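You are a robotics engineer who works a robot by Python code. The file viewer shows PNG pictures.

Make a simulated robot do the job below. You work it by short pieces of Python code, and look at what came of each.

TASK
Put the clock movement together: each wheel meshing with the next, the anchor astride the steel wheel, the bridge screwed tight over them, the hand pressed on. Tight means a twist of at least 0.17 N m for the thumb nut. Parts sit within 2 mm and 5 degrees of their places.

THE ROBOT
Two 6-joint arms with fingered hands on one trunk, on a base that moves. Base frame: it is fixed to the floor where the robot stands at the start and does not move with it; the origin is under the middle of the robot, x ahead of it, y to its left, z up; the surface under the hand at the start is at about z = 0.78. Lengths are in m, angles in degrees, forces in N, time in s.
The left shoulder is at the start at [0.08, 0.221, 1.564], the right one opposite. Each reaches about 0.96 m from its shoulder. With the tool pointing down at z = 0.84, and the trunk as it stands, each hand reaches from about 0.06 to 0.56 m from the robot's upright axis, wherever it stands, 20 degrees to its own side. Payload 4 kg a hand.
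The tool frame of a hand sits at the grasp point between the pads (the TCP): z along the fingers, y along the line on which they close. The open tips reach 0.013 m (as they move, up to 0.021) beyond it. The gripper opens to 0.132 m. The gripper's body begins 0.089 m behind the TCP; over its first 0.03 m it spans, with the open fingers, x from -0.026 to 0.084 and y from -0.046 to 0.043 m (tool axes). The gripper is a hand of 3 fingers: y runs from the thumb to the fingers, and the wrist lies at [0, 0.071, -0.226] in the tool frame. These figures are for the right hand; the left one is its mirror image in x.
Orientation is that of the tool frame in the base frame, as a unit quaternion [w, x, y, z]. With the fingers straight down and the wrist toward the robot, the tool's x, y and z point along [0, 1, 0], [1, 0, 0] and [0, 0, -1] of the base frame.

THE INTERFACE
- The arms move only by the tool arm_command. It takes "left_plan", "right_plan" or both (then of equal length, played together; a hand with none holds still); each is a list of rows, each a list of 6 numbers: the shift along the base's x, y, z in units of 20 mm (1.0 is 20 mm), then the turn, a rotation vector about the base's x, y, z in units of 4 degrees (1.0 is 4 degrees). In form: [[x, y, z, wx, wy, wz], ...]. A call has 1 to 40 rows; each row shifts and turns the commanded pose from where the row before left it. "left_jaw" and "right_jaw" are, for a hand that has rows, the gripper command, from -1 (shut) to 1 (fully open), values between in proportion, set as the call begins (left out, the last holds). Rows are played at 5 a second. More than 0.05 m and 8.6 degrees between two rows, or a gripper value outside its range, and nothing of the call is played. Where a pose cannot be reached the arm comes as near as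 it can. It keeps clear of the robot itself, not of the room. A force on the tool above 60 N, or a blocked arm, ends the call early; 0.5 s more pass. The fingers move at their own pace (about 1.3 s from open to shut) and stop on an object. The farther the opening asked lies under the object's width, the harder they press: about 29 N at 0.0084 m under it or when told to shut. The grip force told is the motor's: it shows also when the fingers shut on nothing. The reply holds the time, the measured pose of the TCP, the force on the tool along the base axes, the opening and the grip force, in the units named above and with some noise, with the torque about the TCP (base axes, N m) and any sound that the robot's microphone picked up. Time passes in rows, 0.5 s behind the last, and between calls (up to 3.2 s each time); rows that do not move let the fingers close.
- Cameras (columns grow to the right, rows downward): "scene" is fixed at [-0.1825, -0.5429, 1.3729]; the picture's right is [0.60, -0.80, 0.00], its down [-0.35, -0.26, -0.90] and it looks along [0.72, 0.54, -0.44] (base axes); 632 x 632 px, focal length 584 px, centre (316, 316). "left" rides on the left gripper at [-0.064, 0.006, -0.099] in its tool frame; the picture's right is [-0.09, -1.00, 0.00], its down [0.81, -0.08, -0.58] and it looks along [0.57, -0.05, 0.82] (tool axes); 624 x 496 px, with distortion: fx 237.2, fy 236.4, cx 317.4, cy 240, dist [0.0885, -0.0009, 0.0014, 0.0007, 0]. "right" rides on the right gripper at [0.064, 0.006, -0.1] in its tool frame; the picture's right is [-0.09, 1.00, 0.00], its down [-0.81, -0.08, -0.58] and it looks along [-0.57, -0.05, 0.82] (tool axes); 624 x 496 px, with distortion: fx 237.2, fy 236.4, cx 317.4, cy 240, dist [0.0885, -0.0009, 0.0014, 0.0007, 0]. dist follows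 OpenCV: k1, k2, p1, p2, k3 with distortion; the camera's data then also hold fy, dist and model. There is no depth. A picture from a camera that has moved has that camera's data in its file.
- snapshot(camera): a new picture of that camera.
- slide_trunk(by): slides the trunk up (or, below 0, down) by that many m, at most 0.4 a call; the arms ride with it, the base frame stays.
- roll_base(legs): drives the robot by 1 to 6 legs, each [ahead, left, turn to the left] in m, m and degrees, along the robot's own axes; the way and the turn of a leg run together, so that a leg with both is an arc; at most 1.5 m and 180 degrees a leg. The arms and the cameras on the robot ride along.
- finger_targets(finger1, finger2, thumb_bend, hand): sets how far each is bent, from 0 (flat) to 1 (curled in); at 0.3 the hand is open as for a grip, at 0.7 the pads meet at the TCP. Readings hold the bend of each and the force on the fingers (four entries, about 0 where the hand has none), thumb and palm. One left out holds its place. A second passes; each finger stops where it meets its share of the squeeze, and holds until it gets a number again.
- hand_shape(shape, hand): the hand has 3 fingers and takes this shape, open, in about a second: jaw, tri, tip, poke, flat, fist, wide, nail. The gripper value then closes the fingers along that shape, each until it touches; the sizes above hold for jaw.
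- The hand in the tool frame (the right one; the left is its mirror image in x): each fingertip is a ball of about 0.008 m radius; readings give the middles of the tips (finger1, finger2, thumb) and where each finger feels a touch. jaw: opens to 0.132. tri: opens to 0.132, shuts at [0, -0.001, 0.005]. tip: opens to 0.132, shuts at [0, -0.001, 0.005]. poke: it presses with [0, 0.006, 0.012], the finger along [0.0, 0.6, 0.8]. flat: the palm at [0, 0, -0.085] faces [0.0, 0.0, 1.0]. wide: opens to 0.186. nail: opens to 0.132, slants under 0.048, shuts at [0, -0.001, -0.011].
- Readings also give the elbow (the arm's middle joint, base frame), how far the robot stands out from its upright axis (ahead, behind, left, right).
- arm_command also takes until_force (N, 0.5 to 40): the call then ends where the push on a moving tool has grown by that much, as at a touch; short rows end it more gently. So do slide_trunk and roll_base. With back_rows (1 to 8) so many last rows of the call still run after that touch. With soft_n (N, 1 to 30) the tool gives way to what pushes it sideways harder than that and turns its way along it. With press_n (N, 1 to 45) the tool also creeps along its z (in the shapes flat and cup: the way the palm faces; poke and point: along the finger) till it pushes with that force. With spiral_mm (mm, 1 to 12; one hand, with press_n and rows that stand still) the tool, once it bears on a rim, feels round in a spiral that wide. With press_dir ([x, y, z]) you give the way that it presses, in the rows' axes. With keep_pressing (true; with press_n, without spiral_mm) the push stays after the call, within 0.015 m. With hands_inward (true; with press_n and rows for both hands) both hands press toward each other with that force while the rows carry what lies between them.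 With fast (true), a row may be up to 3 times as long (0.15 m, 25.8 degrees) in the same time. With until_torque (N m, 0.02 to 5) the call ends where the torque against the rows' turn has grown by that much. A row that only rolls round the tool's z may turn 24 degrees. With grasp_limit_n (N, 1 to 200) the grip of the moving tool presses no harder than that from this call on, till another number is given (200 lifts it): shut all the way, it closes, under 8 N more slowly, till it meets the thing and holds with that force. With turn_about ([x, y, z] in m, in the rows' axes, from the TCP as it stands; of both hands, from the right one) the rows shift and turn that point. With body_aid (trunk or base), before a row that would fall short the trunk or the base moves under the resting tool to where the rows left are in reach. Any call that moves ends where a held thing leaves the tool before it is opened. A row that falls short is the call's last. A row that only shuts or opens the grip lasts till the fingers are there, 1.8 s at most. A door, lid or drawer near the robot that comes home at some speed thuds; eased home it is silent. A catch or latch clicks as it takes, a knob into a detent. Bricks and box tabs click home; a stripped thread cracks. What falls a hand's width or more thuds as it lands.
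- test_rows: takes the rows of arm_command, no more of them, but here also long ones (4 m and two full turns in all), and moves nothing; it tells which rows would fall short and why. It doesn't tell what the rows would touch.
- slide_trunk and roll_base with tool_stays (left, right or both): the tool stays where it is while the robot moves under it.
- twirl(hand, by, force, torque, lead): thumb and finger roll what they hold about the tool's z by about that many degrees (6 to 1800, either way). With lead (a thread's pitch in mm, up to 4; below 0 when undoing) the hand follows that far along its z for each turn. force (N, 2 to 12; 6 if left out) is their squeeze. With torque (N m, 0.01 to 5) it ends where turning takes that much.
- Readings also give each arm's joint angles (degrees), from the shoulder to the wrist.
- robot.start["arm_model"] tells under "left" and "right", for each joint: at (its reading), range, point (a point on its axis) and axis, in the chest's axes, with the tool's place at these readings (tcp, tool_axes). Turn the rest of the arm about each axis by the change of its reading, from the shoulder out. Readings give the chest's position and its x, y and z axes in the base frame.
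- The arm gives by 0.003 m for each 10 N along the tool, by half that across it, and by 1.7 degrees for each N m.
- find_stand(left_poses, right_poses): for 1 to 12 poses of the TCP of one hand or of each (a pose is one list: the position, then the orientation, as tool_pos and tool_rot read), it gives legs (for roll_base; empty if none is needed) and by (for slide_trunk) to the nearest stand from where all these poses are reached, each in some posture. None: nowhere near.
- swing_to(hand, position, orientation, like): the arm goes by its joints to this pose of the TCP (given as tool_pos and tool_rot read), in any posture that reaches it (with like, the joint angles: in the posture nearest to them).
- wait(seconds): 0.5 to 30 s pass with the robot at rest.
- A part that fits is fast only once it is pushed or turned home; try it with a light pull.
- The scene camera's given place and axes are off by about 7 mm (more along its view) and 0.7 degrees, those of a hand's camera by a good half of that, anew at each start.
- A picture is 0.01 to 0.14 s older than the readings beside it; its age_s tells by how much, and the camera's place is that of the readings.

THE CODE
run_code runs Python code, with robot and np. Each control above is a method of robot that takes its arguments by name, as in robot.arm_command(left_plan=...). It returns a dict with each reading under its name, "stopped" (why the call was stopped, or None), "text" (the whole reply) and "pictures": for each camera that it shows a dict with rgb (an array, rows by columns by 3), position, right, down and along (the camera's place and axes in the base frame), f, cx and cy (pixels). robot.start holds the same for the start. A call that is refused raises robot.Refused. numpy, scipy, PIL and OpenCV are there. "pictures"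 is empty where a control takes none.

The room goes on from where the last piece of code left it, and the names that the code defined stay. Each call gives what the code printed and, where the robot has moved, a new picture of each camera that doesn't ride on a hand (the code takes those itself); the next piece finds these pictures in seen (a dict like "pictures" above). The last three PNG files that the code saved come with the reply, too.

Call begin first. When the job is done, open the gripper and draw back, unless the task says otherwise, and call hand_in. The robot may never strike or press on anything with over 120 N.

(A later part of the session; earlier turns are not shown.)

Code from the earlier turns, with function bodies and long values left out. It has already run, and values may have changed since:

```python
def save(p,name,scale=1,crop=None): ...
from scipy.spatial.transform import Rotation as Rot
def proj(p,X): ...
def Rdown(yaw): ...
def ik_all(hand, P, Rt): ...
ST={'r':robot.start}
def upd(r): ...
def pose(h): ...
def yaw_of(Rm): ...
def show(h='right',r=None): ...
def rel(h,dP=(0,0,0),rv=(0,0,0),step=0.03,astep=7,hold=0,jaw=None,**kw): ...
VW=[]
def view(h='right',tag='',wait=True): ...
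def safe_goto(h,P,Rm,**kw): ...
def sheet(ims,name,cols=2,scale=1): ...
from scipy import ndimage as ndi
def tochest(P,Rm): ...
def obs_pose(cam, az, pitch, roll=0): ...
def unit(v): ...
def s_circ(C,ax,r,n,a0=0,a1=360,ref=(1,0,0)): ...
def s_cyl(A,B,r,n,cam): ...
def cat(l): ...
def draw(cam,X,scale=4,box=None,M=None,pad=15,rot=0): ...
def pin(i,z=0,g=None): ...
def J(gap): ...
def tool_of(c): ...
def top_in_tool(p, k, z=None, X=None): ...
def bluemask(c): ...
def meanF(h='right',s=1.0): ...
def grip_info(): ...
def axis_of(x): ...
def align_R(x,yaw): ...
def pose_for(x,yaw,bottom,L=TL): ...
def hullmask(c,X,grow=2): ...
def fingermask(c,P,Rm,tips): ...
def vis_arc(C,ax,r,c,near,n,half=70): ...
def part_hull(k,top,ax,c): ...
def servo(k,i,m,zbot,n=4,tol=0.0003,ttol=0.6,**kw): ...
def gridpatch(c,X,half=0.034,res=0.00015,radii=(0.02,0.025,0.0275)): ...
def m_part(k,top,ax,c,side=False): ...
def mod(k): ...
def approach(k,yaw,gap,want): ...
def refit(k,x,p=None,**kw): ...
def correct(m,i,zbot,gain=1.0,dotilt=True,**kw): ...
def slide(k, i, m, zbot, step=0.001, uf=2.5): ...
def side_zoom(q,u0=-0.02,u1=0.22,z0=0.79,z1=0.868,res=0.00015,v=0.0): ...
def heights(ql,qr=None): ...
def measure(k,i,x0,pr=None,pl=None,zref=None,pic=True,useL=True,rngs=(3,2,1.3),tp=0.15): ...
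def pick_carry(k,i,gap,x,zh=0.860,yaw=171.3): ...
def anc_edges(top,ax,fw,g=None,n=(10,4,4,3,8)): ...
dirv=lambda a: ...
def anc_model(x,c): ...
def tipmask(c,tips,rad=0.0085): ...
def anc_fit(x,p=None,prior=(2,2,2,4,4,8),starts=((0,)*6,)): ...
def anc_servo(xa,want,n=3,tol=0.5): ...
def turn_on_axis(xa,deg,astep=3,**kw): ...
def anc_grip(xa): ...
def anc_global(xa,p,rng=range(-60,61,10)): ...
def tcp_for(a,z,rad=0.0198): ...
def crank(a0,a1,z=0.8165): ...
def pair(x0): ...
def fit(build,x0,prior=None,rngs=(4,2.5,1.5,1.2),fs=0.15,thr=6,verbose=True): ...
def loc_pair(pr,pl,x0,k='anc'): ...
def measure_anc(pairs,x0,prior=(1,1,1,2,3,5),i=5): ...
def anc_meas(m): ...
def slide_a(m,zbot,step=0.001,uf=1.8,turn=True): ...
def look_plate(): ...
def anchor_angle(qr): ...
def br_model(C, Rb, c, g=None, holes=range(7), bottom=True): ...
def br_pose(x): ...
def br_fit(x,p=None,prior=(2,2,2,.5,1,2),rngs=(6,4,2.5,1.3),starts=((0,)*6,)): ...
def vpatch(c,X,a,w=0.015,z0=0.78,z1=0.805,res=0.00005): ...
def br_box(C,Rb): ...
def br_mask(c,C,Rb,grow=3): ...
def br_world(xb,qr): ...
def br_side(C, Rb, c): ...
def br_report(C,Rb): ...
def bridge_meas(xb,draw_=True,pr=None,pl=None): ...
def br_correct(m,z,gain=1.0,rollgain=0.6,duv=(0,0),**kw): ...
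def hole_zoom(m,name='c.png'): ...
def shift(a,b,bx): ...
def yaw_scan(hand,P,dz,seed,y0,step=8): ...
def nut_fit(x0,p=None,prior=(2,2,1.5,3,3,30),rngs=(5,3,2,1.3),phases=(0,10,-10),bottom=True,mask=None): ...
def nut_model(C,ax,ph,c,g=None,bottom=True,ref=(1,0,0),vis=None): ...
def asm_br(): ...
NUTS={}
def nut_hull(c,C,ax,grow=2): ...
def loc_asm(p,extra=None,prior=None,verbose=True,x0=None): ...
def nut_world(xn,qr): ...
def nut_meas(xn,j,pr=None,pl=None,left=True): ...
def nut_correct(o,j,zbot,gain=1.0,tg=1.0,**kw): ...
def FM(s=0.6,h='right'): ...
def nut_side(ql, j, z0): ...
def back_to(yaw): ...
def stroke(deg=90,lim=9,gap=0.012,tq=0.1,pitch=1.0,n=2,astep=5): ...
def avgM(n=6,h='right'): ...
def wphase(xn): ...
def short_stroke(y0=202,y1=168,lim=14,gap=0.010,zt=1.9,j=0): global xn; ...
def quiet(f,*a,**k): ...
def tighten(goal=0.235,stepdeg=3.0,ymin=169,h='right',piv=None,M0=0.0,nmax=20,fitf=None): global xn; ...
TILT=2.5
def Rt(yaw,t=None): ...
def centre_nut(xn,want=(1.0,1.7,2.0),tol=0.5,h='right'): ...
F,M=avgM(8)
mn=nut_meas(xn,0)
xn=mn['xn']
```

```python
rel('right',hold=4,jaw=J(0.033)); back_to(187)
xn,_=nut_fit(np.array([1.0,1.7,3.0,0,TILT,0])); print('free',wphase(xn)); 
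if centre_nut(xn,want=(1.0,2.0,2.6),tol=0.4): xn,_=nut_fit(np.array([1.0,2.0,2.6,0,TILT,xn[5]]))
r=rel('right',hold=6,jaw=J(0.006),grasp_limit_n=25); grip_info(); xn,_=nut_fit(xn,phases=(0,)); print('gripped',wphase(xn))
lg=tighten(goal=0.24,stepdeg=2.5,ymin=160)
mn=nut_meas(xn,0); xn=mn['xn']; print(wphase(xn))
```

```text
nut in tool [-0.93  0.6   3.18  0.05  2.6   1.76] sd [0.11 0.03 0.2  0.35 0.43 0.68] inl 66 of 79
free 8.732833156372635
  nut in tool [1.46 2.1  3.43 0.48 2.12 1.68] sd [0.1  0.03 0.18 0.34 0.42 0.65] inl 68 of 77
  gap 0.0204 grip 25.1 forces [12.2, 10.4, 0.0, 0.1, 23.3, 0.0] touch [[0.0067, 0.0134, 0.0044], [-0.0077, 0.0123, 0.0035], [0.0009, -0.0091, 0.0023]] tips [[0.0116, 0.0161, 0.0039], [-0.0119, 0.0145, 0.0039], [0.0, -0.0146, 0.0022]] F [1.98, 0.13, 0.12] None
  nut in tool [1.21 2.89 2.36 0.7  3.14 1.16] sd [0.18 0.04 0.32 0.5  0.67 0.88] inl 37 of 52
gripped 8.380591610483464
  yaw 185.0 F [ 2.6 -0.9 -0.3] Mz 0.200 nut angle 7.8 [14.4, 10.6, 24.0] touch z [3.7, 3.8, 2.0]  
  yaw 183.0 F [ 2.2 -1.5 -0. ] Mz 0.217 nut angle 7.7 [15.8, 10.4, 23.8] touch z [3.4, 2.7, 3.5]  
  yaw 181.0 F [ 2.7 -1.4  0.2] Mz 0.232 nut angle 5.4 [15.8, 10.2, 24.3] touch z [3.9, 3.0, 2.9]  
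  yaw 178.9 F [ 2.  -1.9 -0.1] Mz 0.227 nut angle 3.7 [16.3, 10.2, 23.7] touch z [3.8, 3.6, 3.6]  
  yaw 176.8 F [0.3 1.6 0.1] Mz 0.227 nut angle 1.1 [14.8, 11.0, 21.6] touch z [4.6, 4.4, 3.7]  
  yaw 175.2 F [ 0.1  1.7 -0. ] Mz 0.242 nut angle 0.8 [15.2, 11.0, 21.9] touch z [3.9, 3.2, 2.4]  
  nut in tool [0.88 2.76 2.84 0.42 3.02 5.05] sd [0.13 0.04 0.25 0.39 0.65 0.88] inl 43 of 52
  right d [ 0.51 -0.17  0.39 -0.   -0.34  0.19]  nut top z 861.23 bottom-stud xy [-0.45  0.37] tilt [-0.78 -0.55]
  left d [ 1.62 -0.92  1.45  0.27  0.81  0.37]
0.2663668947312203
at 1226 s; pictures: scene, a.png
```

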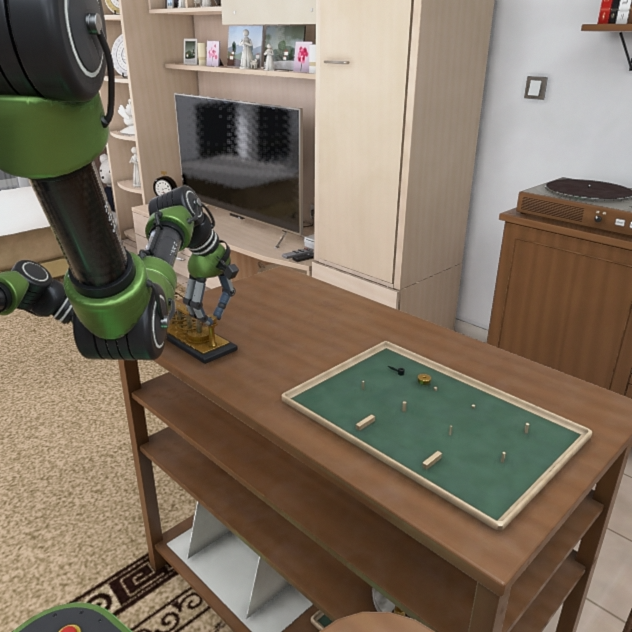

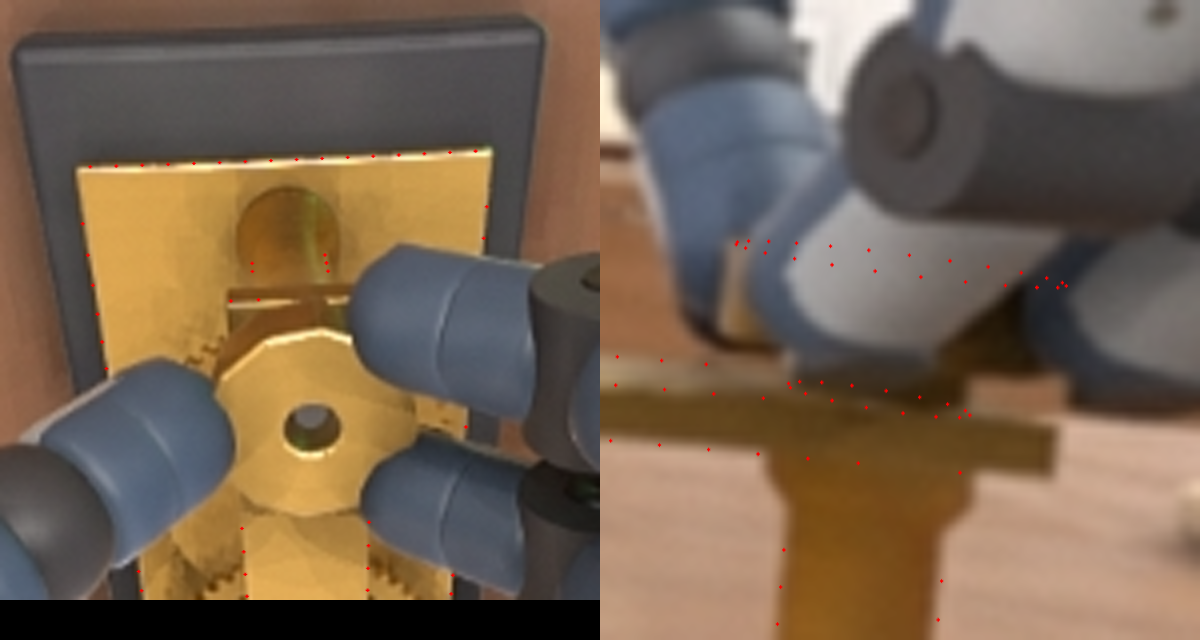

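```python
rel('right',hold=4,jaw=J(0.036)); xn,_=nut_fit(np.array([1.0,2.0,3.0,0,TILT,xn[5]])); PH0=wphase(xn); print('free',PH0); NUTS[0]=0.8612
r=rel('right',[0,0,0.05],step=0.01,until_force=3); show('right')
pl=view('left'); ql=loc_asm(pl); save(draw(ql,pin(0,0.849)[None],4,tuple((proj(ql,pin(2,0.83))[[0,1,0,1]]+[-70,-150,70,160]).astype(int).clip(0,None)),rot=-1),'b.png')
r=safe_goto('right',[0.58,0.1,0.91],Rdown(150),jaw=J(0.07)); show('right')
HV=[]
r=safe_goto('right',[0.66,-0.06,0.86],Rdown(130)); show('right'); HV.append(view())
r=safe_goto('right',[0.6915,-0.1055,0.835],Rdown(125),step=0.015); show('right'); HV.append(view())
save(HV[-1],'a.png',1.6)
```

```text
nut in tool [1.19 3.31 4.08 0.26 2.76 6.2 ] sd [0.1  0.03 0.19 0.34 0.44 0.64] inl 68 of 79
free 0.8543003552324251
right t 1231.7 pos [0.5407 0.2523 0.9154] yaw 174.7 z [-0.045  0.008 -0.999] F [-0.1, 0.1, 0.6] M [0.02, 0.0, 0.0] gap 0.0362 grip 0.1 q [-36.7, 20.4, 0.0, 91.7, -24.6, -83.3, -141.8] stop: None
  fit: n 299 of 359 med px 0.21 inl 0.76
   left d [ 1.58 -1.07  1.52  0.28  0.87  0.44] sd [0.08 0.11 0.09 0.02 0.07 0.06]
right t 1234.0 pos [0.5797 0.1    0.9098] yaw 149.7 z [-0.003 -0.002 -1.   ] F [-0.6, 0.1, -0.8] M [-0.01, -0.02, 0.02] gap 0.0686 grip 0.0 q [-21.9, 16.2, 0.0, 96.7, -31.3, -86.4, -133.7] stop: None
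right t 1236.2 pos [ 0.6603 -0.0605  0.8593] yaw 130.1 z [ 0.003 -0.001 -1.   ] F [0.4, 0.0, 0.0] M [0.01, 0.03, 0.04] gap 0.0686 grip 0.0 q [-3.6, 24.6, 0.0, 76.1, -33.1, -76.2, -125.8] stop: None
right t 1238.1 pos [ 0.6916 -0.1052  0.8341] yaw 125.0 z [ 0.001 -0.004 -1.   ] F [1.3, 0.9, -0.2] M [0.01, -0.01, 0.0] gap 0.0686 grip 0.1 q [0.7, 30.8, 0.0, 62.3, -34.7, -70.4, -120.7] stop: None
at 1239 s; pictures: scene, b.png, a.png
```

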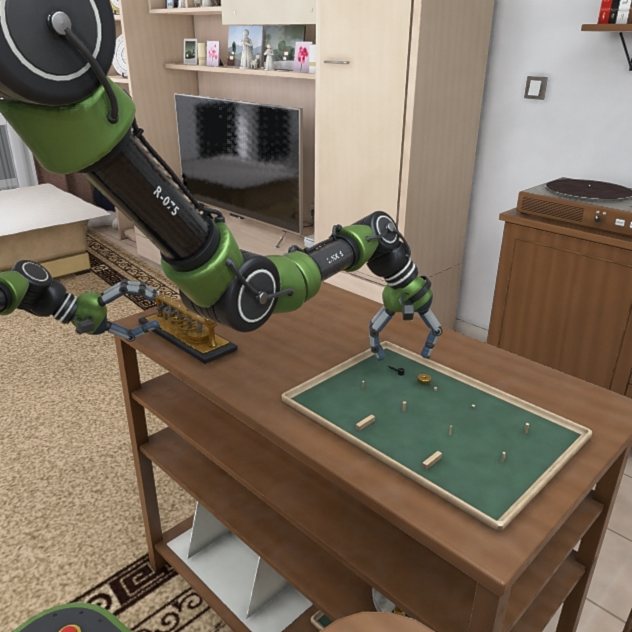

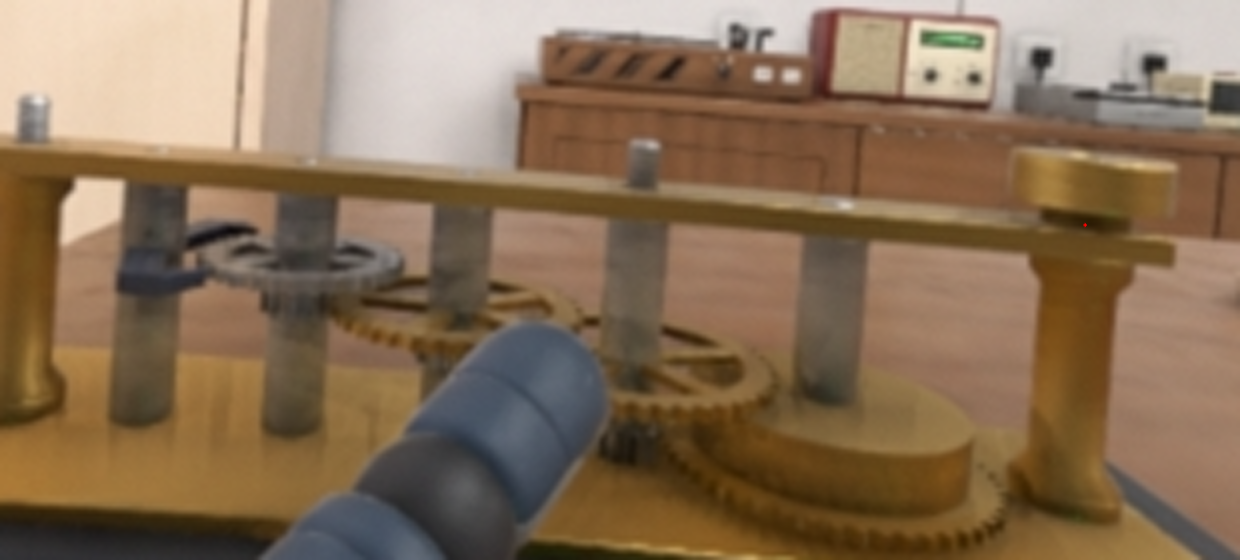

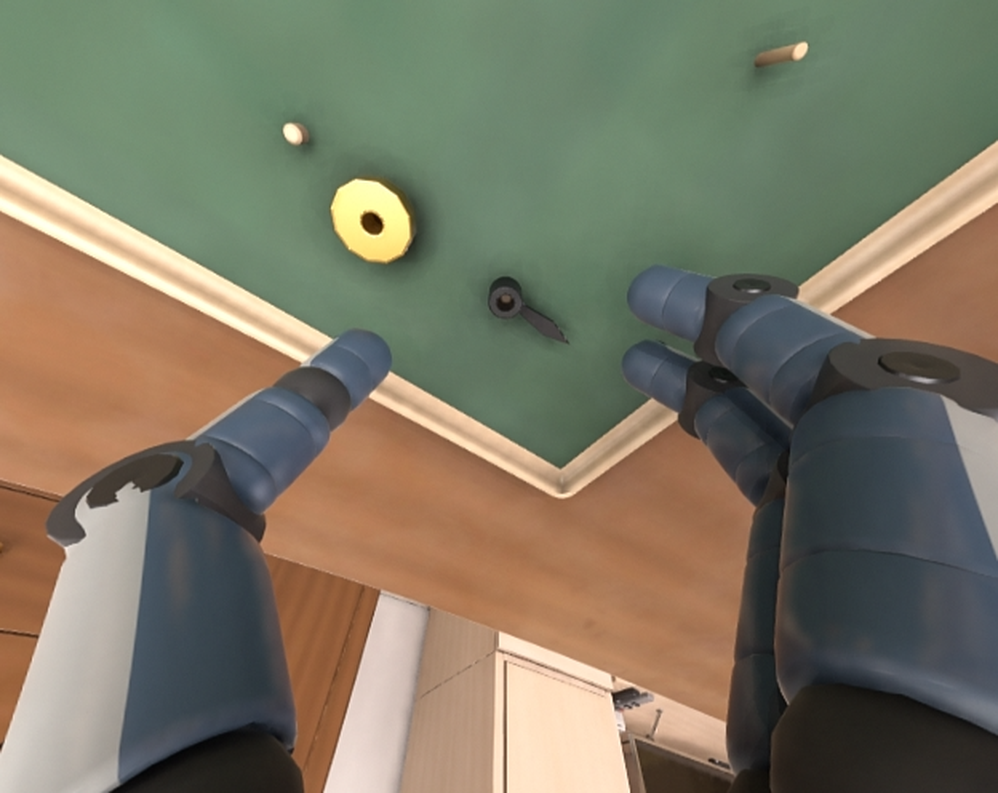

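```python
o=top_in_tool(HV[-1],'nut2'); print(o); N2=o[0]
r=safe_goto('right',[N2[0],N2[1],0.83],Rdown(122),step=0.015,jaw=J(0.036),hold=1); show('right')
p=view(); HV.append(p); o=top_in_tool(p,'nut2',X=N2); print(o)
xn,im=nut_fit(np.r_[o[1]*1e3,0,0,0],p,prior=(2,2,1.5,.2,.2,30))
P,Rm=pose('right'); want=np.array([1.1,1.8,12]); d=Rm@(xn[:3]-want)*1e-3
r=rel('right',d,[0,0,xn[5]],step=0.006,hold=1,until_force=3); show('right')
p=view(); HV.append(p); xn,im2=nut_fit(np.r_[want,0,0,0],p,prior=(2,2,1.5,.2,.2,30)); save(p,'a.png',1.6)
```

```text
(array([ 0.689 , -0.157 ,  0.7967]), array([ 0.0312, -0.0403,  0.0393]), array([ 6.7553, 24.2759]), np.float64(0.9375))
right t 1240.3 pos [ 0.6897 -0.1591  0.8328] yaw 122.0 z [-0.002 -0.001 -1.   ] F [-0.8, 0.2, 0.7] M [0.03, 0.01, 0.02] gap 0.0355 grip 0.1 q [5.8, 31.7, 0.0, 60.4, -34.0, -68.3, -122.0] stop: None
(array([ 0.6893, -0.157 ,  0.7967]), array([-0.0008,  0.0017,  0.0348]), array([ 6.5223, 24.6309]), np.float64(0.96875))
  nut in tool [-0.6   1.74 34.35  0.19 -0.05 -7.5 ] sd [0.1  0.03 0.24 0.26 0.29 0.74] inl 73 of 76
right t 1242.5 pos [ 0.6902 -0.1566  0.8071] yaw 115.0 z [ 0.    -0.002 -1.   ] F [-0.7, 0.3, 0.8] M [0.03, 0.0, -0.01] gap 0.0355 grip 0.0 q [5.2, 34.1, 0.0, 52.3, -37.8, -68.2, -111.5] stop: None
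  nut in tool [ 1.08  2.14 11.25  0.12 -0.18  0.52] sd [0.09 0.03 0.18 0.24 0.27 0.66] inl 72 of 79
at 1243 s; pictures: scene, a.png
```

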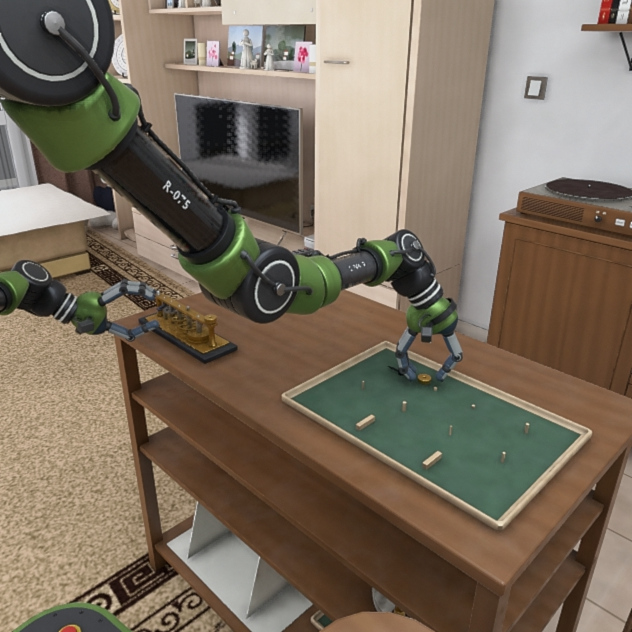

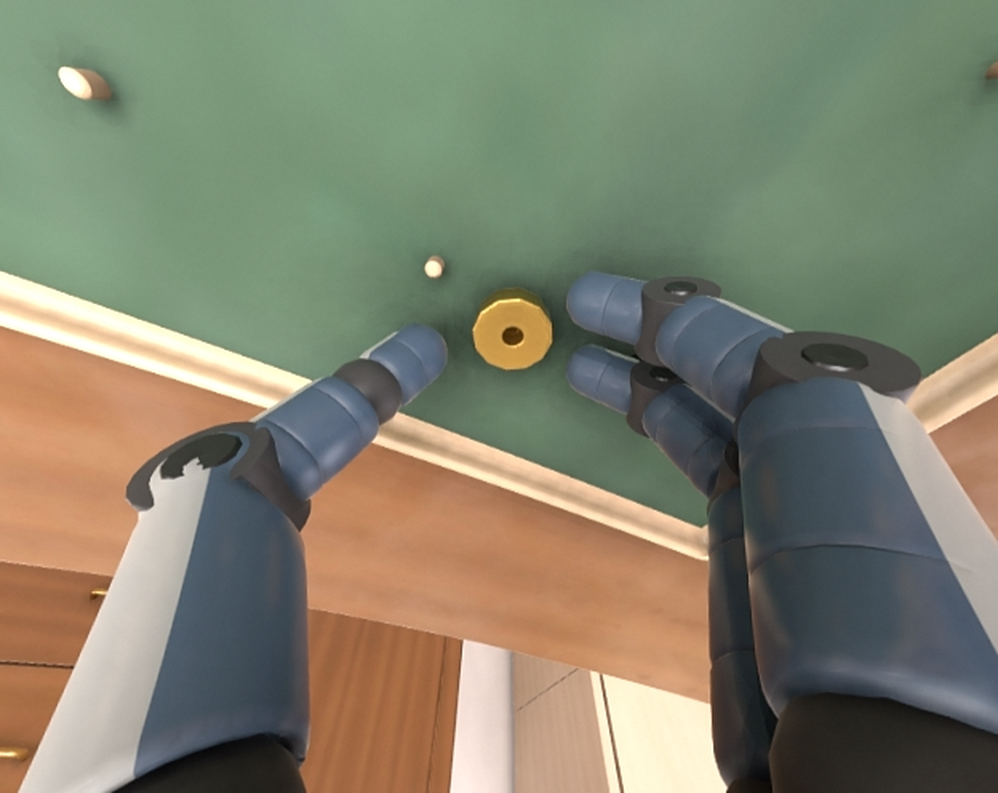

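```python
P,Rm=pose('right'); want=np.array([1.0,1.8,2.2]); d=Rm@(xn[:3]-want)*1e-3
r=rel('right',d,step=0.003,hold=1,until_force=1.8); show('right')
xn,im=nut_fit(np.r_[want,0,0,0],prior=(2,2,1.5,.2,.2,30),phases=(0,))
if xn[2]>2.9:
    r=rel('right',[0,0,-(xn[2]-2.2)*1e-3],step=0.001,hold=1,until_force=1.5); xn,im=nut_fit(xn,prior=(2,2,1.5,.2,.2,30),phases=(0,))
r=rel('right',hold=3,jaw=J(0.022),grasp_limit_n=9); grip_info()
r=rel('right',hold=5,jaw=J(0.012),grasp_limit_n=9); grip_info()
r=rel('right',[0,0,0.03],step=0.005,hold=1); show('right'); grip_info()
xn,im2=nut_fit(xn,phases=(0,-5)); sheet([im,im2],'a.png'); HV.append(VW[-1]); print(meanF('right',1))
```

```text
right t 1244.4 pos [ 0.6889 -0.1569  0.7998] yaw 115.0 z [ 0.001 -0.004 -1.   ] F [-0.5, 0.4, 0.2] M [0.0, -0.01, -0.03] gap 0.0355 grip 0.1 q [5.2, 34.3, 0.0, 50.5, -38.2, -67.0, -110.4] stop: None
  nut in tool [ 0.82  0.99  2.38  0.09 -0.25 -0.1 ] sd [0.09 0.02 0.16 0.24 0.26 0.6 ] inl 67 of 76
  gap 0.0199 grip 1.3 forces [0.2, 1.0, 0.0, 0.0, 0.6, 0.0] touch [None, [-0.0085, 0.0112, 0.0052], [-0.0001, -0.0093, 0.0035]] tips [[0.0119, 0.0187, 0.0052], [-0.0116, 0.0186, 0.0048], [-0.0001, -0.0179, 0.0041]] F [0.07, 0.15, 0.2] None
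  gap 0.0199 grip 9.1 forces [2.9, 3.6, 0.0, 0.0, 6.2, 0.0] touch [[0.0083, 0.0122, 0.0044], [-0.0089, 0.0117, 0.0045], [0.0007, -0.0099, 0.003]] tips [[0.0122, 0.0184, 0.005], [-0.0119, 0.0167, 0.0045], [0.0007, -0.0158, 0.0032]] F [-0.11, 0.0, 0.08] None
right t 1250.3 pos [ 0.6899 -0.156   0.8296] yaw 114.8 z [-0.002 -0.002 -1.   ] F [0.7, -1.0, 0.0] M [-0.05, 0.0, 0.01] gap 0.0197 grip 9.1 q [5.1, 33.3, 0.0, 57.3, -36.9, -71.5, -114.1] stop: None
  gap 0.0197 grip 9.1 forces [2.8, 3.8, 0.2, 0.1, 6.4, 0.0] touch [[0.0079, 0.0118, 0.0047], [-0.0092, 0.0103, 0.0051], [0.001, -0.0108, 0.0026]] tips [[0.0122, 0.0184, 0.005], [-0.0119, 0.0167, 0.0045], [0.0007, -0.0158, 0.0032]] F None None
  nut in tool [ 0.76  2.98  3.13  0.69  1.21 -4.02] sd [0.11 0.03 0.21 0.34 0.57 0.78] inl 54 of 60
[ 0.2  -0.07 -0.09]
at 1252 s; pictures: scene, a.png
```

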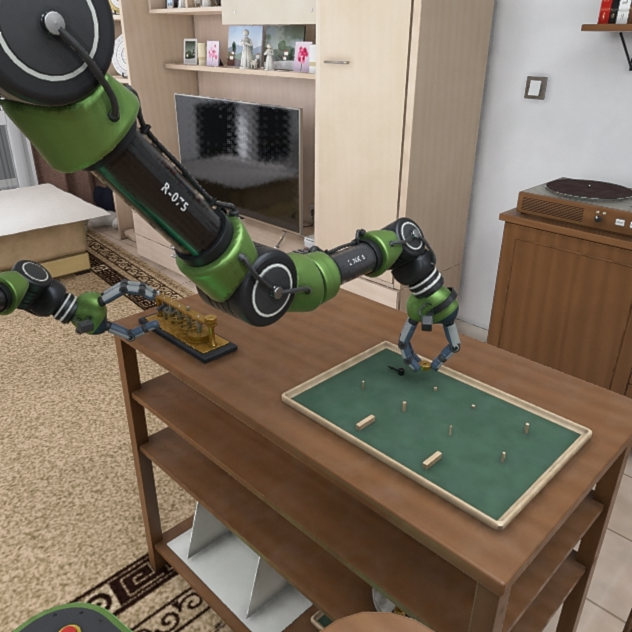

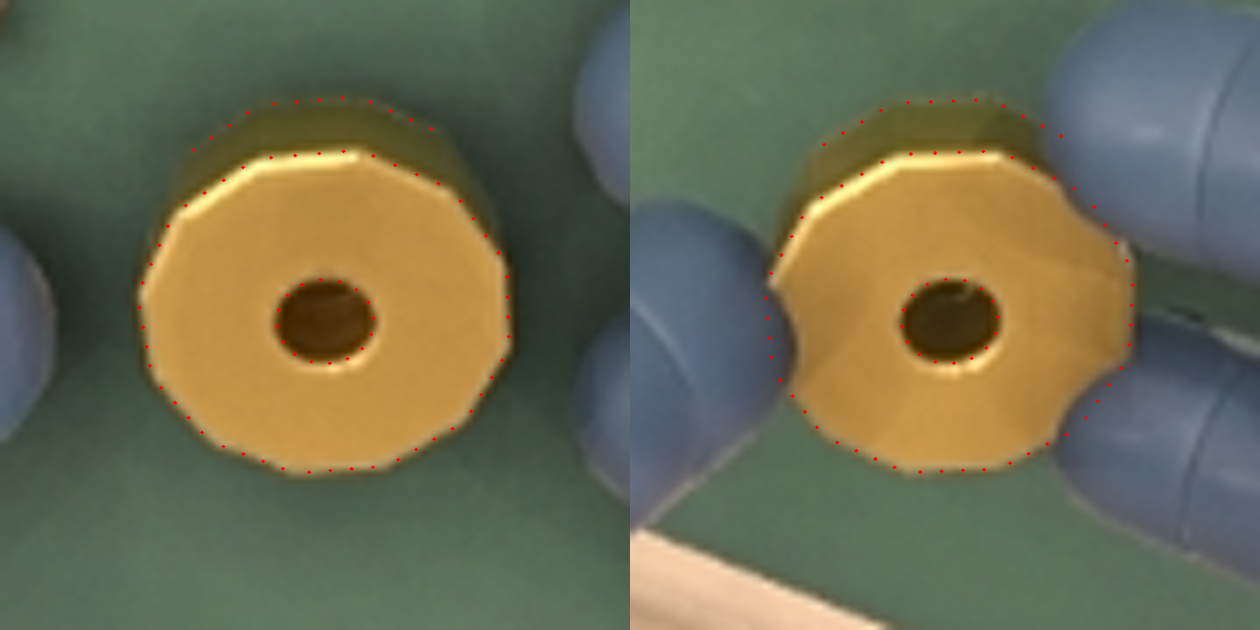

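```python
r=rel('right',[0,0,-0.024],step=0.006); r=rel('right',[0,0,-0.008],step=0.001,until_force=1.5); show('right')
r=rel('right',hold=4,jaw=J(0.030)); xn,im=nut_fit(xn,prior=(2,2,1.5,.2,.2,30))
centre_nut(xn,want=(1.0,2.0,1.3),tol=0.3); show('right'); xn,im=nut_fit(np.array([1,2,1.3,0,TILT,xn[5]]),prior=(2,2,1.5,.2,.2,30),phases=(0,))
r=rel('right',hold=3,jaw=J(0.023),grasp_limit_n=9); grip_info()
r=rel('right',hold=5,jaw=J(0.012),grasp_limit_n=9); grip_info()
r=rel('right',[0,0,0.03],step=0.005,hold=1); show('right'); grip_info()
xn,im2=nut_fit(xn,phases=(0,-5)); sheet([im,im2],'a.png'); HV.append(VW[-1])
```

```text
right t 1255.3 pos [ 0.6895 -0.1563  0.8   ] yaw 114.8 z [ 0.  0. -1.] F [0.4, 0.8, -1.5] M [-0.03, 0.03, 0.02] gap 0.0196 grip 8.8 q [5.2, 34.2, 0.0, 50.8, -38.2, -67.1, -110.4] stop: stopped in row 8 (right hand): the force on the tool changed by as much as was asked; the commanded pose now lies on the row's line, as far along as the tool got
  nut in tool [ 1.22  2.83  2.33  0.72  0.56 -4.47] sd [0.09 0.03 0.17 0.24 0.28 0.67] inl 65 of 78
right t 1258.9 pos [ 0.6897 -0.1556  0.8008] yaw 114.8 z [-0.009  0.033 -0.999] F [1.2, 1.2, 2.3] M [-0.03, -0.02, 0.02] gap 0.0294 grip 0.1 q [5.8, 34.8, 0.0, 50.2, -36.1, -67.2, -111.6] stop: stopped in row 3 (right hand): the force on the tool changed by as much as was asked; the commanded pose now lies on the row's line, as far along as the tool got
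  nut in tool [ 1.16  2.29  3.1  -0.24  2.07 -4.47] sd [0.09 0.02 0.17 0.24 0.27 0.63] inl 66 of 76
  gap 0.0222 grip 0.0 forces [0.1, 0.0, 0.1, 0.1, 0.5, 0.0] touch [None, None, [0.0037, -0.0219, 0.0155]] tips [[0.0121, 0.0206, 0.006], [-0.0117, 0.0201, 0.0059], [-0.0004, -0.0197, 0.0034]] F [-0.18, -0.02, 0.52] stopped in row 2 (right hand): the held thing left the tool; the commanded pose is now the measured one
  gap 0.0187 grip 6.4 forces [3.2, 2.2, 0.1, 0.0, 5.3, 0.1] touch [[0.0082, 0.011, 0.0049], [-0.0079, 0.0098, 0.0051], [0.0021, -0.011, 0.0041]] tips [[0.0117, 0.0164, 0.0048], [-0.0129, 0.0155, 0.0046], [0.0001, -0.0172, 0.003]] F [-0.09, -0.13, 0.24] None
right t 1264.3 pos [ 0.6899 -0.1559  0.8285] yaw 114.8 z [-0.011  0.03  -0.999] F [-0.1, -0.4, -0.7] M [-0.01, -0.01, 0.0] gap 0.0187 grip 6.1 q [5.8, 33.8, 0.0, 56.9, -34.8, -71.9, -115.1] stop: None
  gap 0.0187 grip 6.1 forces [3.3, 2.2, 0.0, 0.0, 5.2, 0.1] touch [[0.0077, 0.0108, 0.005], [-0.0088, 0.0102, 0.0055], [0.0016, -0.0114, 0.0044]] tips [[0.0117, 0.0164, 0.0048], [-0.0129, 0.0155, 0.0046], [0.0001, -0.0172, 0.003]] F None None
  nut in tool [ 1.49  1.9   2.69  0.29  2.92 -6.32] sd [0.11 0.03 0.21 0.33 0.57 0.76] inl 54 of 59
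at 1265 s; pictures: scene, a.png
```

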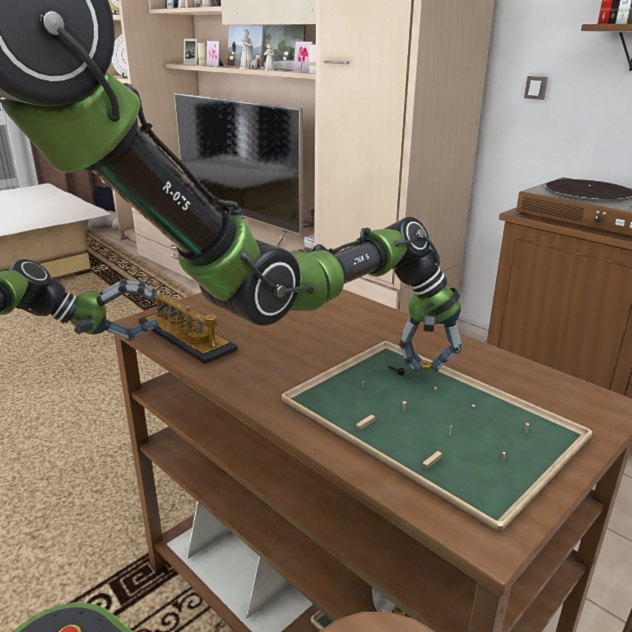

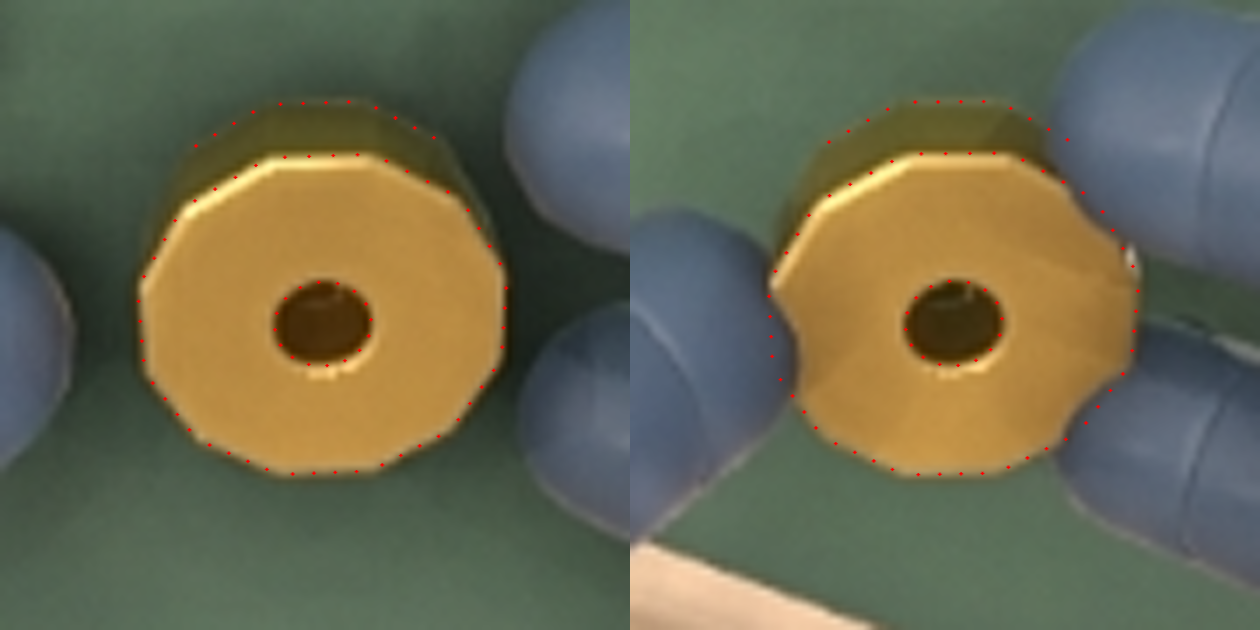

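```python
r=safe_goto('right',[0.66,-0.08,0.92],Rt(125),step=0.015,astep=4)
r=safe_goto('right',[0.62,0.12,1.01],Rt(160),step=0.015,astep=4); show('right'); grip_info()
PLo,RLo=obs_pose([0.39,0.575,0.872],-42,0,90); print(PLo)
Pc,Rc_=tochest(PLo+[0,0,0.1],RLo); print([s.round() for s in ik_all('left',Pc,Rc_)])
r=safe_goto('left',[0.47,0.42,0.92],RLo,step=0.015)
if r: r=safe_goto('left',PLo+[0,0,0.1],RLo,step=0.015)
show('left'); print(ST['r']['left_elbow'],ST['r']['right_elbow'])
```

```text
right t 1271.7 pos [0.6191 0.1216 1.0094] yaw 160.4 z [-0.042  0.014 -0.999] F [0.3, -0.3, 0.0] M [-0.01, 0.01, -0.06] gap 0.0187 grip 6.0 q [-21.0, 28.4, 0.0, 96.4, -24.1, -94.3, -148.1] stop: None
  gap 0.0187 grip 6.0 forces [3.3, 2.3, 0.1, 0.0, 5.1, 0.1] touch [[0.0076, 0.0116, 0.0049], [-0.0075, 0.0099, 0.0046], [0.0023, -0.0103, 0.0042]] tips [[0.0117, 0.0164, 0.0048], [-0.0122, 0.0151, 0.0055], [0.0001, -0.0172, 0.003]] F None None
[0.5064 0.5563 0.866 ]
[array([ 49.,   3.,  96.,  51., -97., -84.]), array([  49.,    3.,   96., -129.,   97.,   96.])]
left t 1275.9 pos [0.5059 0.5582 0.9652] yaw 145.0 z [ 0.745 -0.667  0.008] F [-0.5, -0.1, 0.4] M [-0.01, -0.03, 0.01] gap 0.0505 grip 0.0 q [50.2, 2.5, 0.0, 96.0, 51.5, -97.1, -84.2] stop: None
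[0.1172, 0.4595, 1.0121] [0.2766, 0.0519, 1.0745]
at 1276 s; pictures: scene
```

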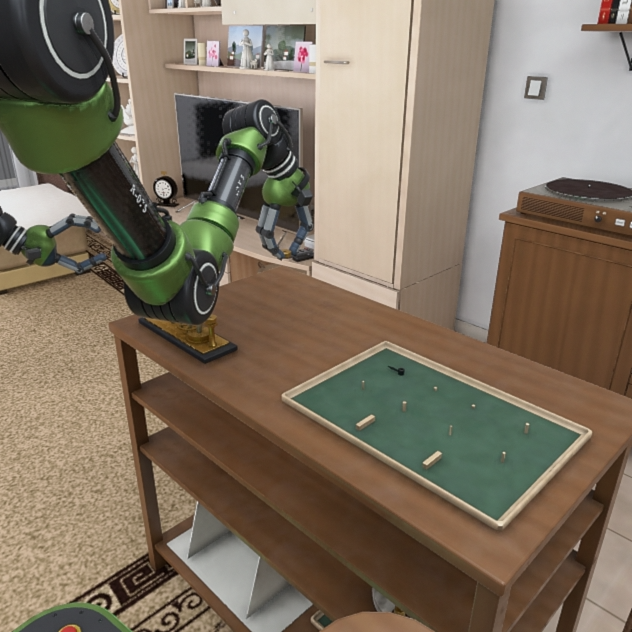

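```python
r=upd(robot.slide_trunk(by=-0.10)); show('right'); show('left'); print(r['chest position'],r['left_elbow'],r['right_elbow'])
r=safe_goto('right',[0.59,0.30,0.915],Rt(185),step=0.015,astep=4); show('right')
if r: r=safe_goto('right',pin(6,0.899),Rt(205),step=0.012,astep=4); show('right'); grip_info(); print(r['right_elbow'])
pr=view(); pl=view('left',wait=False)
save(pr,'c.png',1.6); save(np.rot90(pl['rgb'],-1).copy(),'b.png',1.8)
mn=nut_meas(xn,6,pr,pl)
```

```text
right t 1277.8 pos [0.6181 0.1206 0.909 ] yaw 160.4 z [-0.042  0.017 -0.999] F [-0.4, 0.4, -0.8] M [0.0, -0.01, 0.02] gap 0.0183 grip 6.6 q [-20.7, 28.2, 0.0, 96.8, -24.0, -94.3, -148.2] stop: None
left t 1277.8 pos [0.5066 0.5584 0.8663] yaw 140.8 z [ 0.748 -0.664  0.006] F [0.6, 0.1, 0.3] M [0.02, -0.02, 0.01] gap 0.0505 grip 0.1 q [50.0, 2.2, 0.0, 96.3, 51.5, -96.9, -84.0] stop: None
[0.0026, 0.181, 1.2887] [0.1151, 0.4603, 0.9138] [0.278, 0.0534, 0.9752]
right t 1281.0 pos [0.5897 0.3001 0.917 ] yaw -175.1 z [-0.042 -0.007 -0.999] F [0.1, 0.0, -0.1] M [0.0, 0.0, 0.04] gap 0.018 grip 6.6 q [-36.9, 34.9, 0.0, 85.9, -19.6, -88.1, -153.5] stop: None
right t 1284.9 pos [0.5671 0.4484 0.8976] yaw -155.0 z [-0.031 -0.016 -0.999] F [-0.7, 0.1, -0.1] M [0.0, 0.05, 0.0] gap 0.018 grip 7.7 q [-47.1, 45.4, 0.0, 63.0, -14.5, -73.5, -158.4] stop: None
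  gap 0.018 grip 7.7 forces [3.9, 3.1, 0.0, 0.1, 6.4, 0.1] touch [[0.0076, 0.0115, 0.0046], [-0.0068, 0.0099, 0.0051], [0.0023, -0.0104, 0.0043]] tips [[0.0117, 0.0173, 0.0044], [-0.0117, 0.0161, 0.0048], [0.0009, -0.0172, 0.0031]] F None None
[0.2805, 0.1928, 1.0509]
  nut in tool [ 1.5   2.07  2.57 -0.53  4.05 -8.38] sd [0.11 0.03 0.23 0.36 0.56 0.75] inl 50 of 61
  right d [-0.09 -1.47  2.45  0.02 -0.3   0.08]  nut top z 897.06 bottom-stud xy [-0.87 -2.28] tilt [-2.16 -0.4 ]
  left d [ 1.81 -1.47  1.5   0.44  0.76  0.44]
at 1285 s; pictures: scene, c.png, b.png, a.png
```

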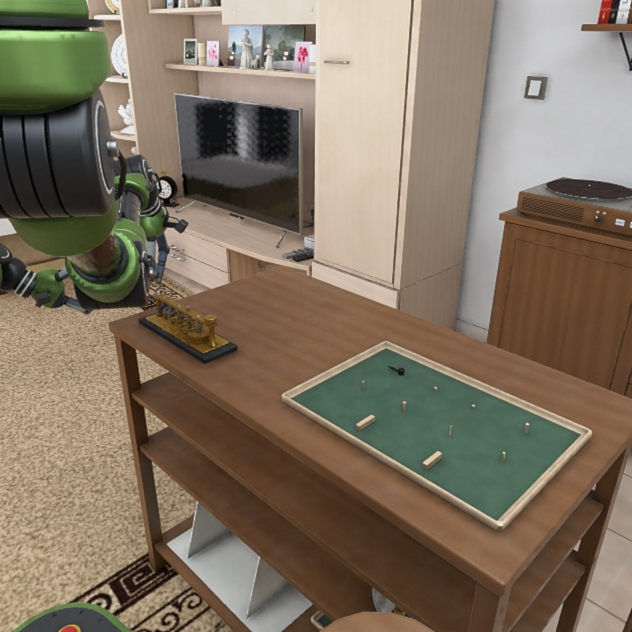

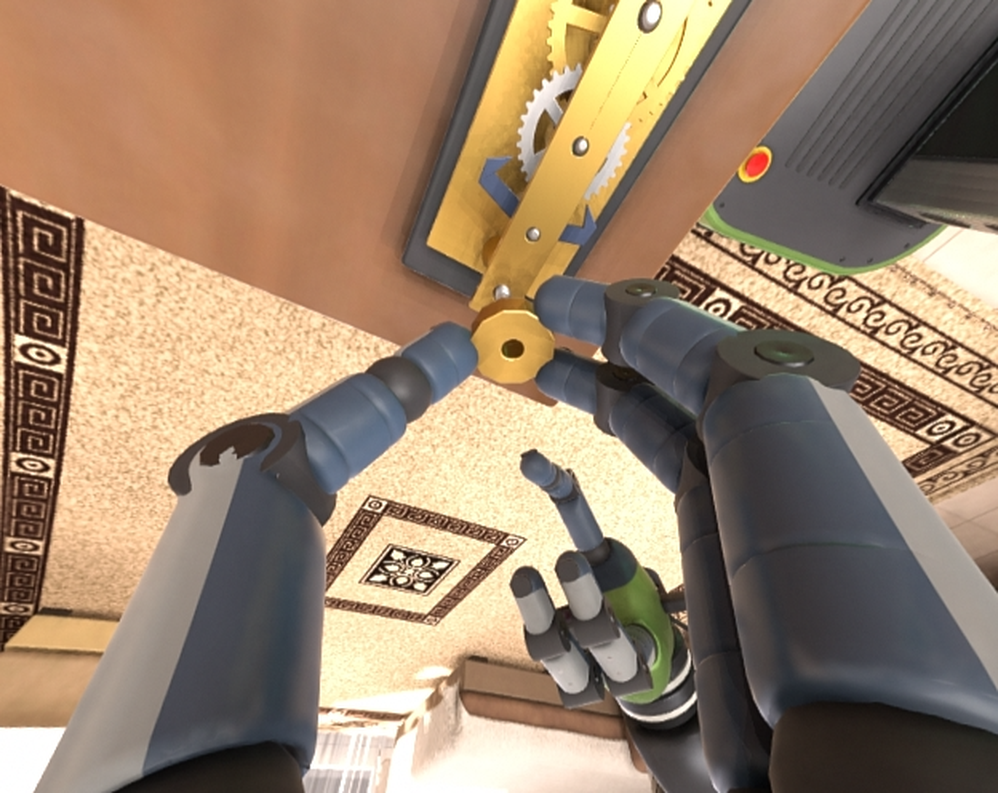

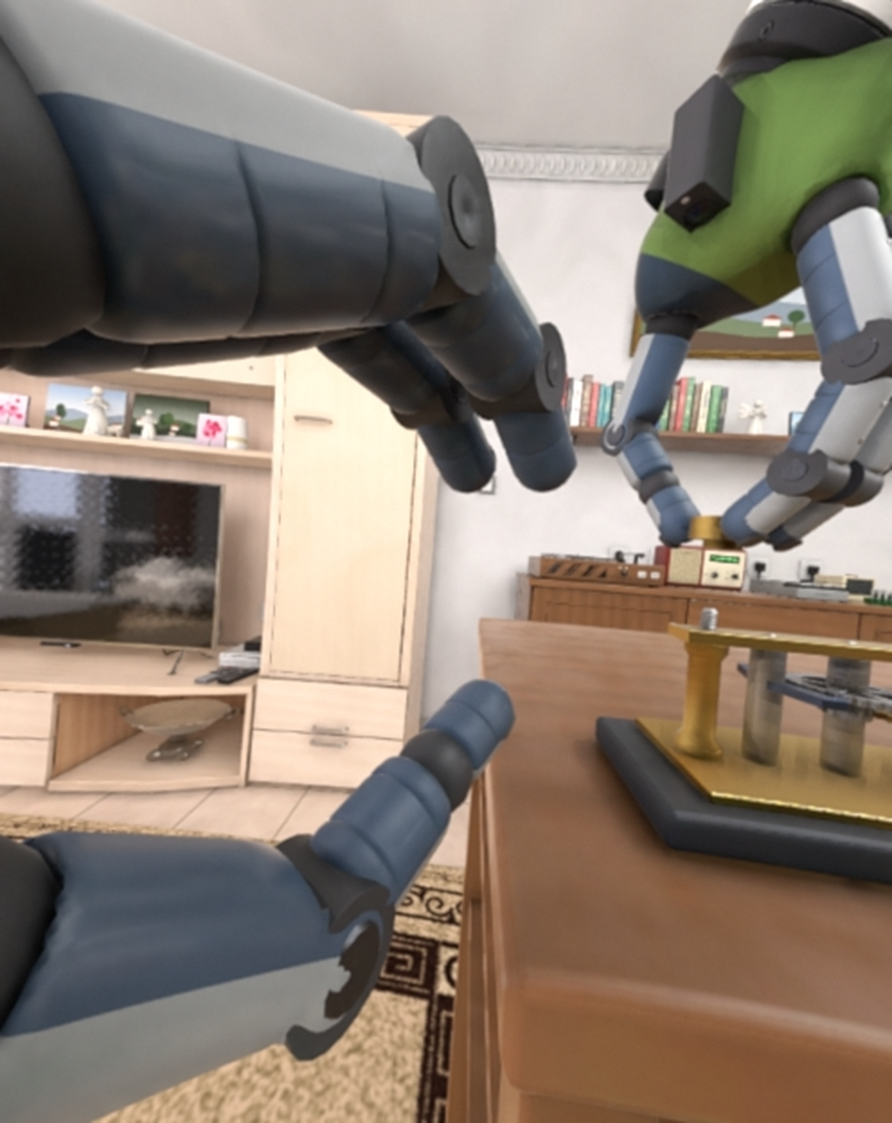

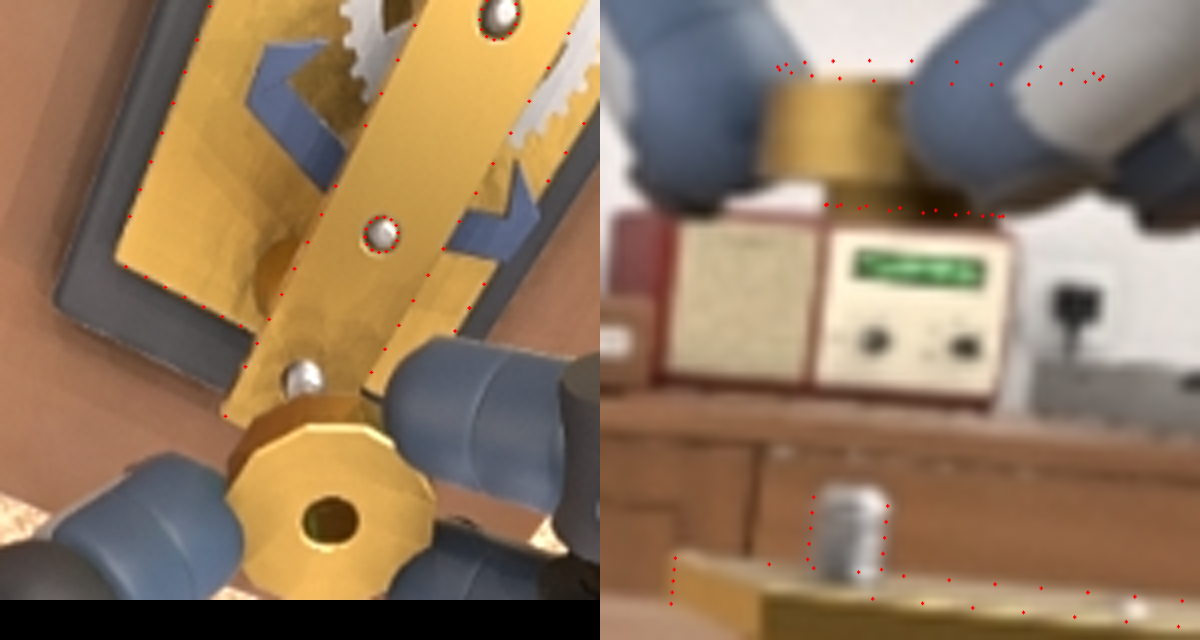

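```python
NH=0.0122
def nut_joint(o,j):
    qr,ql=o['qr'],o['ql']; cr=dict(qr,mask=bluemask(qr)); g=ql['rgb'].astype(int)
    brass=ndi.binary_dilation(ndi.binary_opening((g[...,0]-g[...,2]>25)&(g[...,1]>0.66*g[...,0]),iterations=1),iterations=1)
    cl=dict(ql,mask=bluemask(ql)|~brass); P,Rm=tool_of(qr); ref=unit(Rm[:,0]*[1,1,0]); C0=o['C']; ph0=o['xn'][5]
    def b(x):
        C=C0+np.array(x[:3])*1e-3; ax=unit([np.radians(x[3]),np.radians(x[4]),1])
        up=ql['position'][2]>C0[2]
        S=cat([s_cyl(C-ax*0.001,C-ax*0.007,0.0122,5,cl),vis_arc(C,ax,0.0122,cl,not up,14,75),vis_arc(C-ax*0.008,ax,0.0122,cl,ql['position'][2]>C0[2]-0.008,14,80)])
        return [(cr,*nut_model(C,ax,x[5],cr,ref=ref,vis=(C0,ph0))),(cl,*S)]
    x,sd,M=fit(b,np.r_[0,0,0,np.degrees(o['ax'][:2]),ph0],(2,2,2,2,2,5),(3,2,1.2),verbose=False)
    C=C0+x[:3]*1e-3; ax=unit([np.radians(x[3]),np.radians(x[4]),1]); B=C-ax*NH
    print('  joint shift',x[:3].round(2),'top z %.2f'%(C[2]*1e3),'bottom-stud',((B-pin(j,0))[:2]*1e3).round(2),'tilt',x[3:5].round(2),'nleft',M[1][2].sum())
    uv=proj(ql,(pin(j,0.849)+C)/2); Xs=b(x)[1][1]
    save(draw(ql,np.r_[Xs[M[1][2]],s_circ(B,ax,0.0063,16)[0],s_cyl(pin(j,0.85),pin(j,0.859),0.0029,5,ql)[0]],10,tuple((uv[[0,1,0,1]]+[-35,-35,35,35]).astype(int).clip(0,None)),rot=-1),'b.png')
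    return dict(o,C=C,ax=ax,B=B)
mj=nut_joint(mn,6)
r=nut_correct(mj,6,0.8645,tg=0.4,hold=1); show('right'); grip_info()
mn=nut_meas(mn['xn'],6); mj=nut_joint(mn,6)
```

```text
joint shift [-0.29  0.76 -1.59] top z 895.46 bottom-stud [-1.14 -1.21] tilt [-2.4  -1.89] nleft 11
right t 1286.8 pos [0.5708 0.4514 0.8795] yaw -155.0 z [-0.06  -0.031 -0.998] F [-0.8, 0.7, 0.5] M [0.02, 0.05, -0.02] gap 0.0185 grip 8.8 q [-46.9, 46.5, 0.0, 58.1, -14.1, -71.2, -157.9] stop: None
  gap 0.0185 grip 8.8 forces [4.7, 3.4, 0.0, 0.0, 7.4, 0.0] touch [[0.0081, 0.0119, 0.0044], [-0.0077, 0.0107, 0.0045], [0.0022, -0.0114, 0.0037]] tips [[0.0122, 0.0157, 0.0047], [-0.0126, 0.015, 0.0052], [0.0009, -0.0172, 0.0031]] F None None
  nut in tool [ 1.95  1.81  1.63 -0.96  2.83 -8.24] sd [0.12 0.03 0.22 0.36 0.56 0.78] inl 50 of 59
  right d [ 0.41 -0.63  0.98  0.07 -0.2   0.27]  nut top z 879.38 bottom-stud xy [ 0.85 -0.95] tilt [0.16 1.32]
  left d [ 1.98 -1.28  1.35  0.38  0.76  0.35]
  joint shift [-0.6   1.17 -2.43] top z 876.95 bottom-stud [0.03 0.8 ] tilt [ 1.19 -1.4 ] nleft 10
at 1287 s; pictures: scene, a.png, b.png
```

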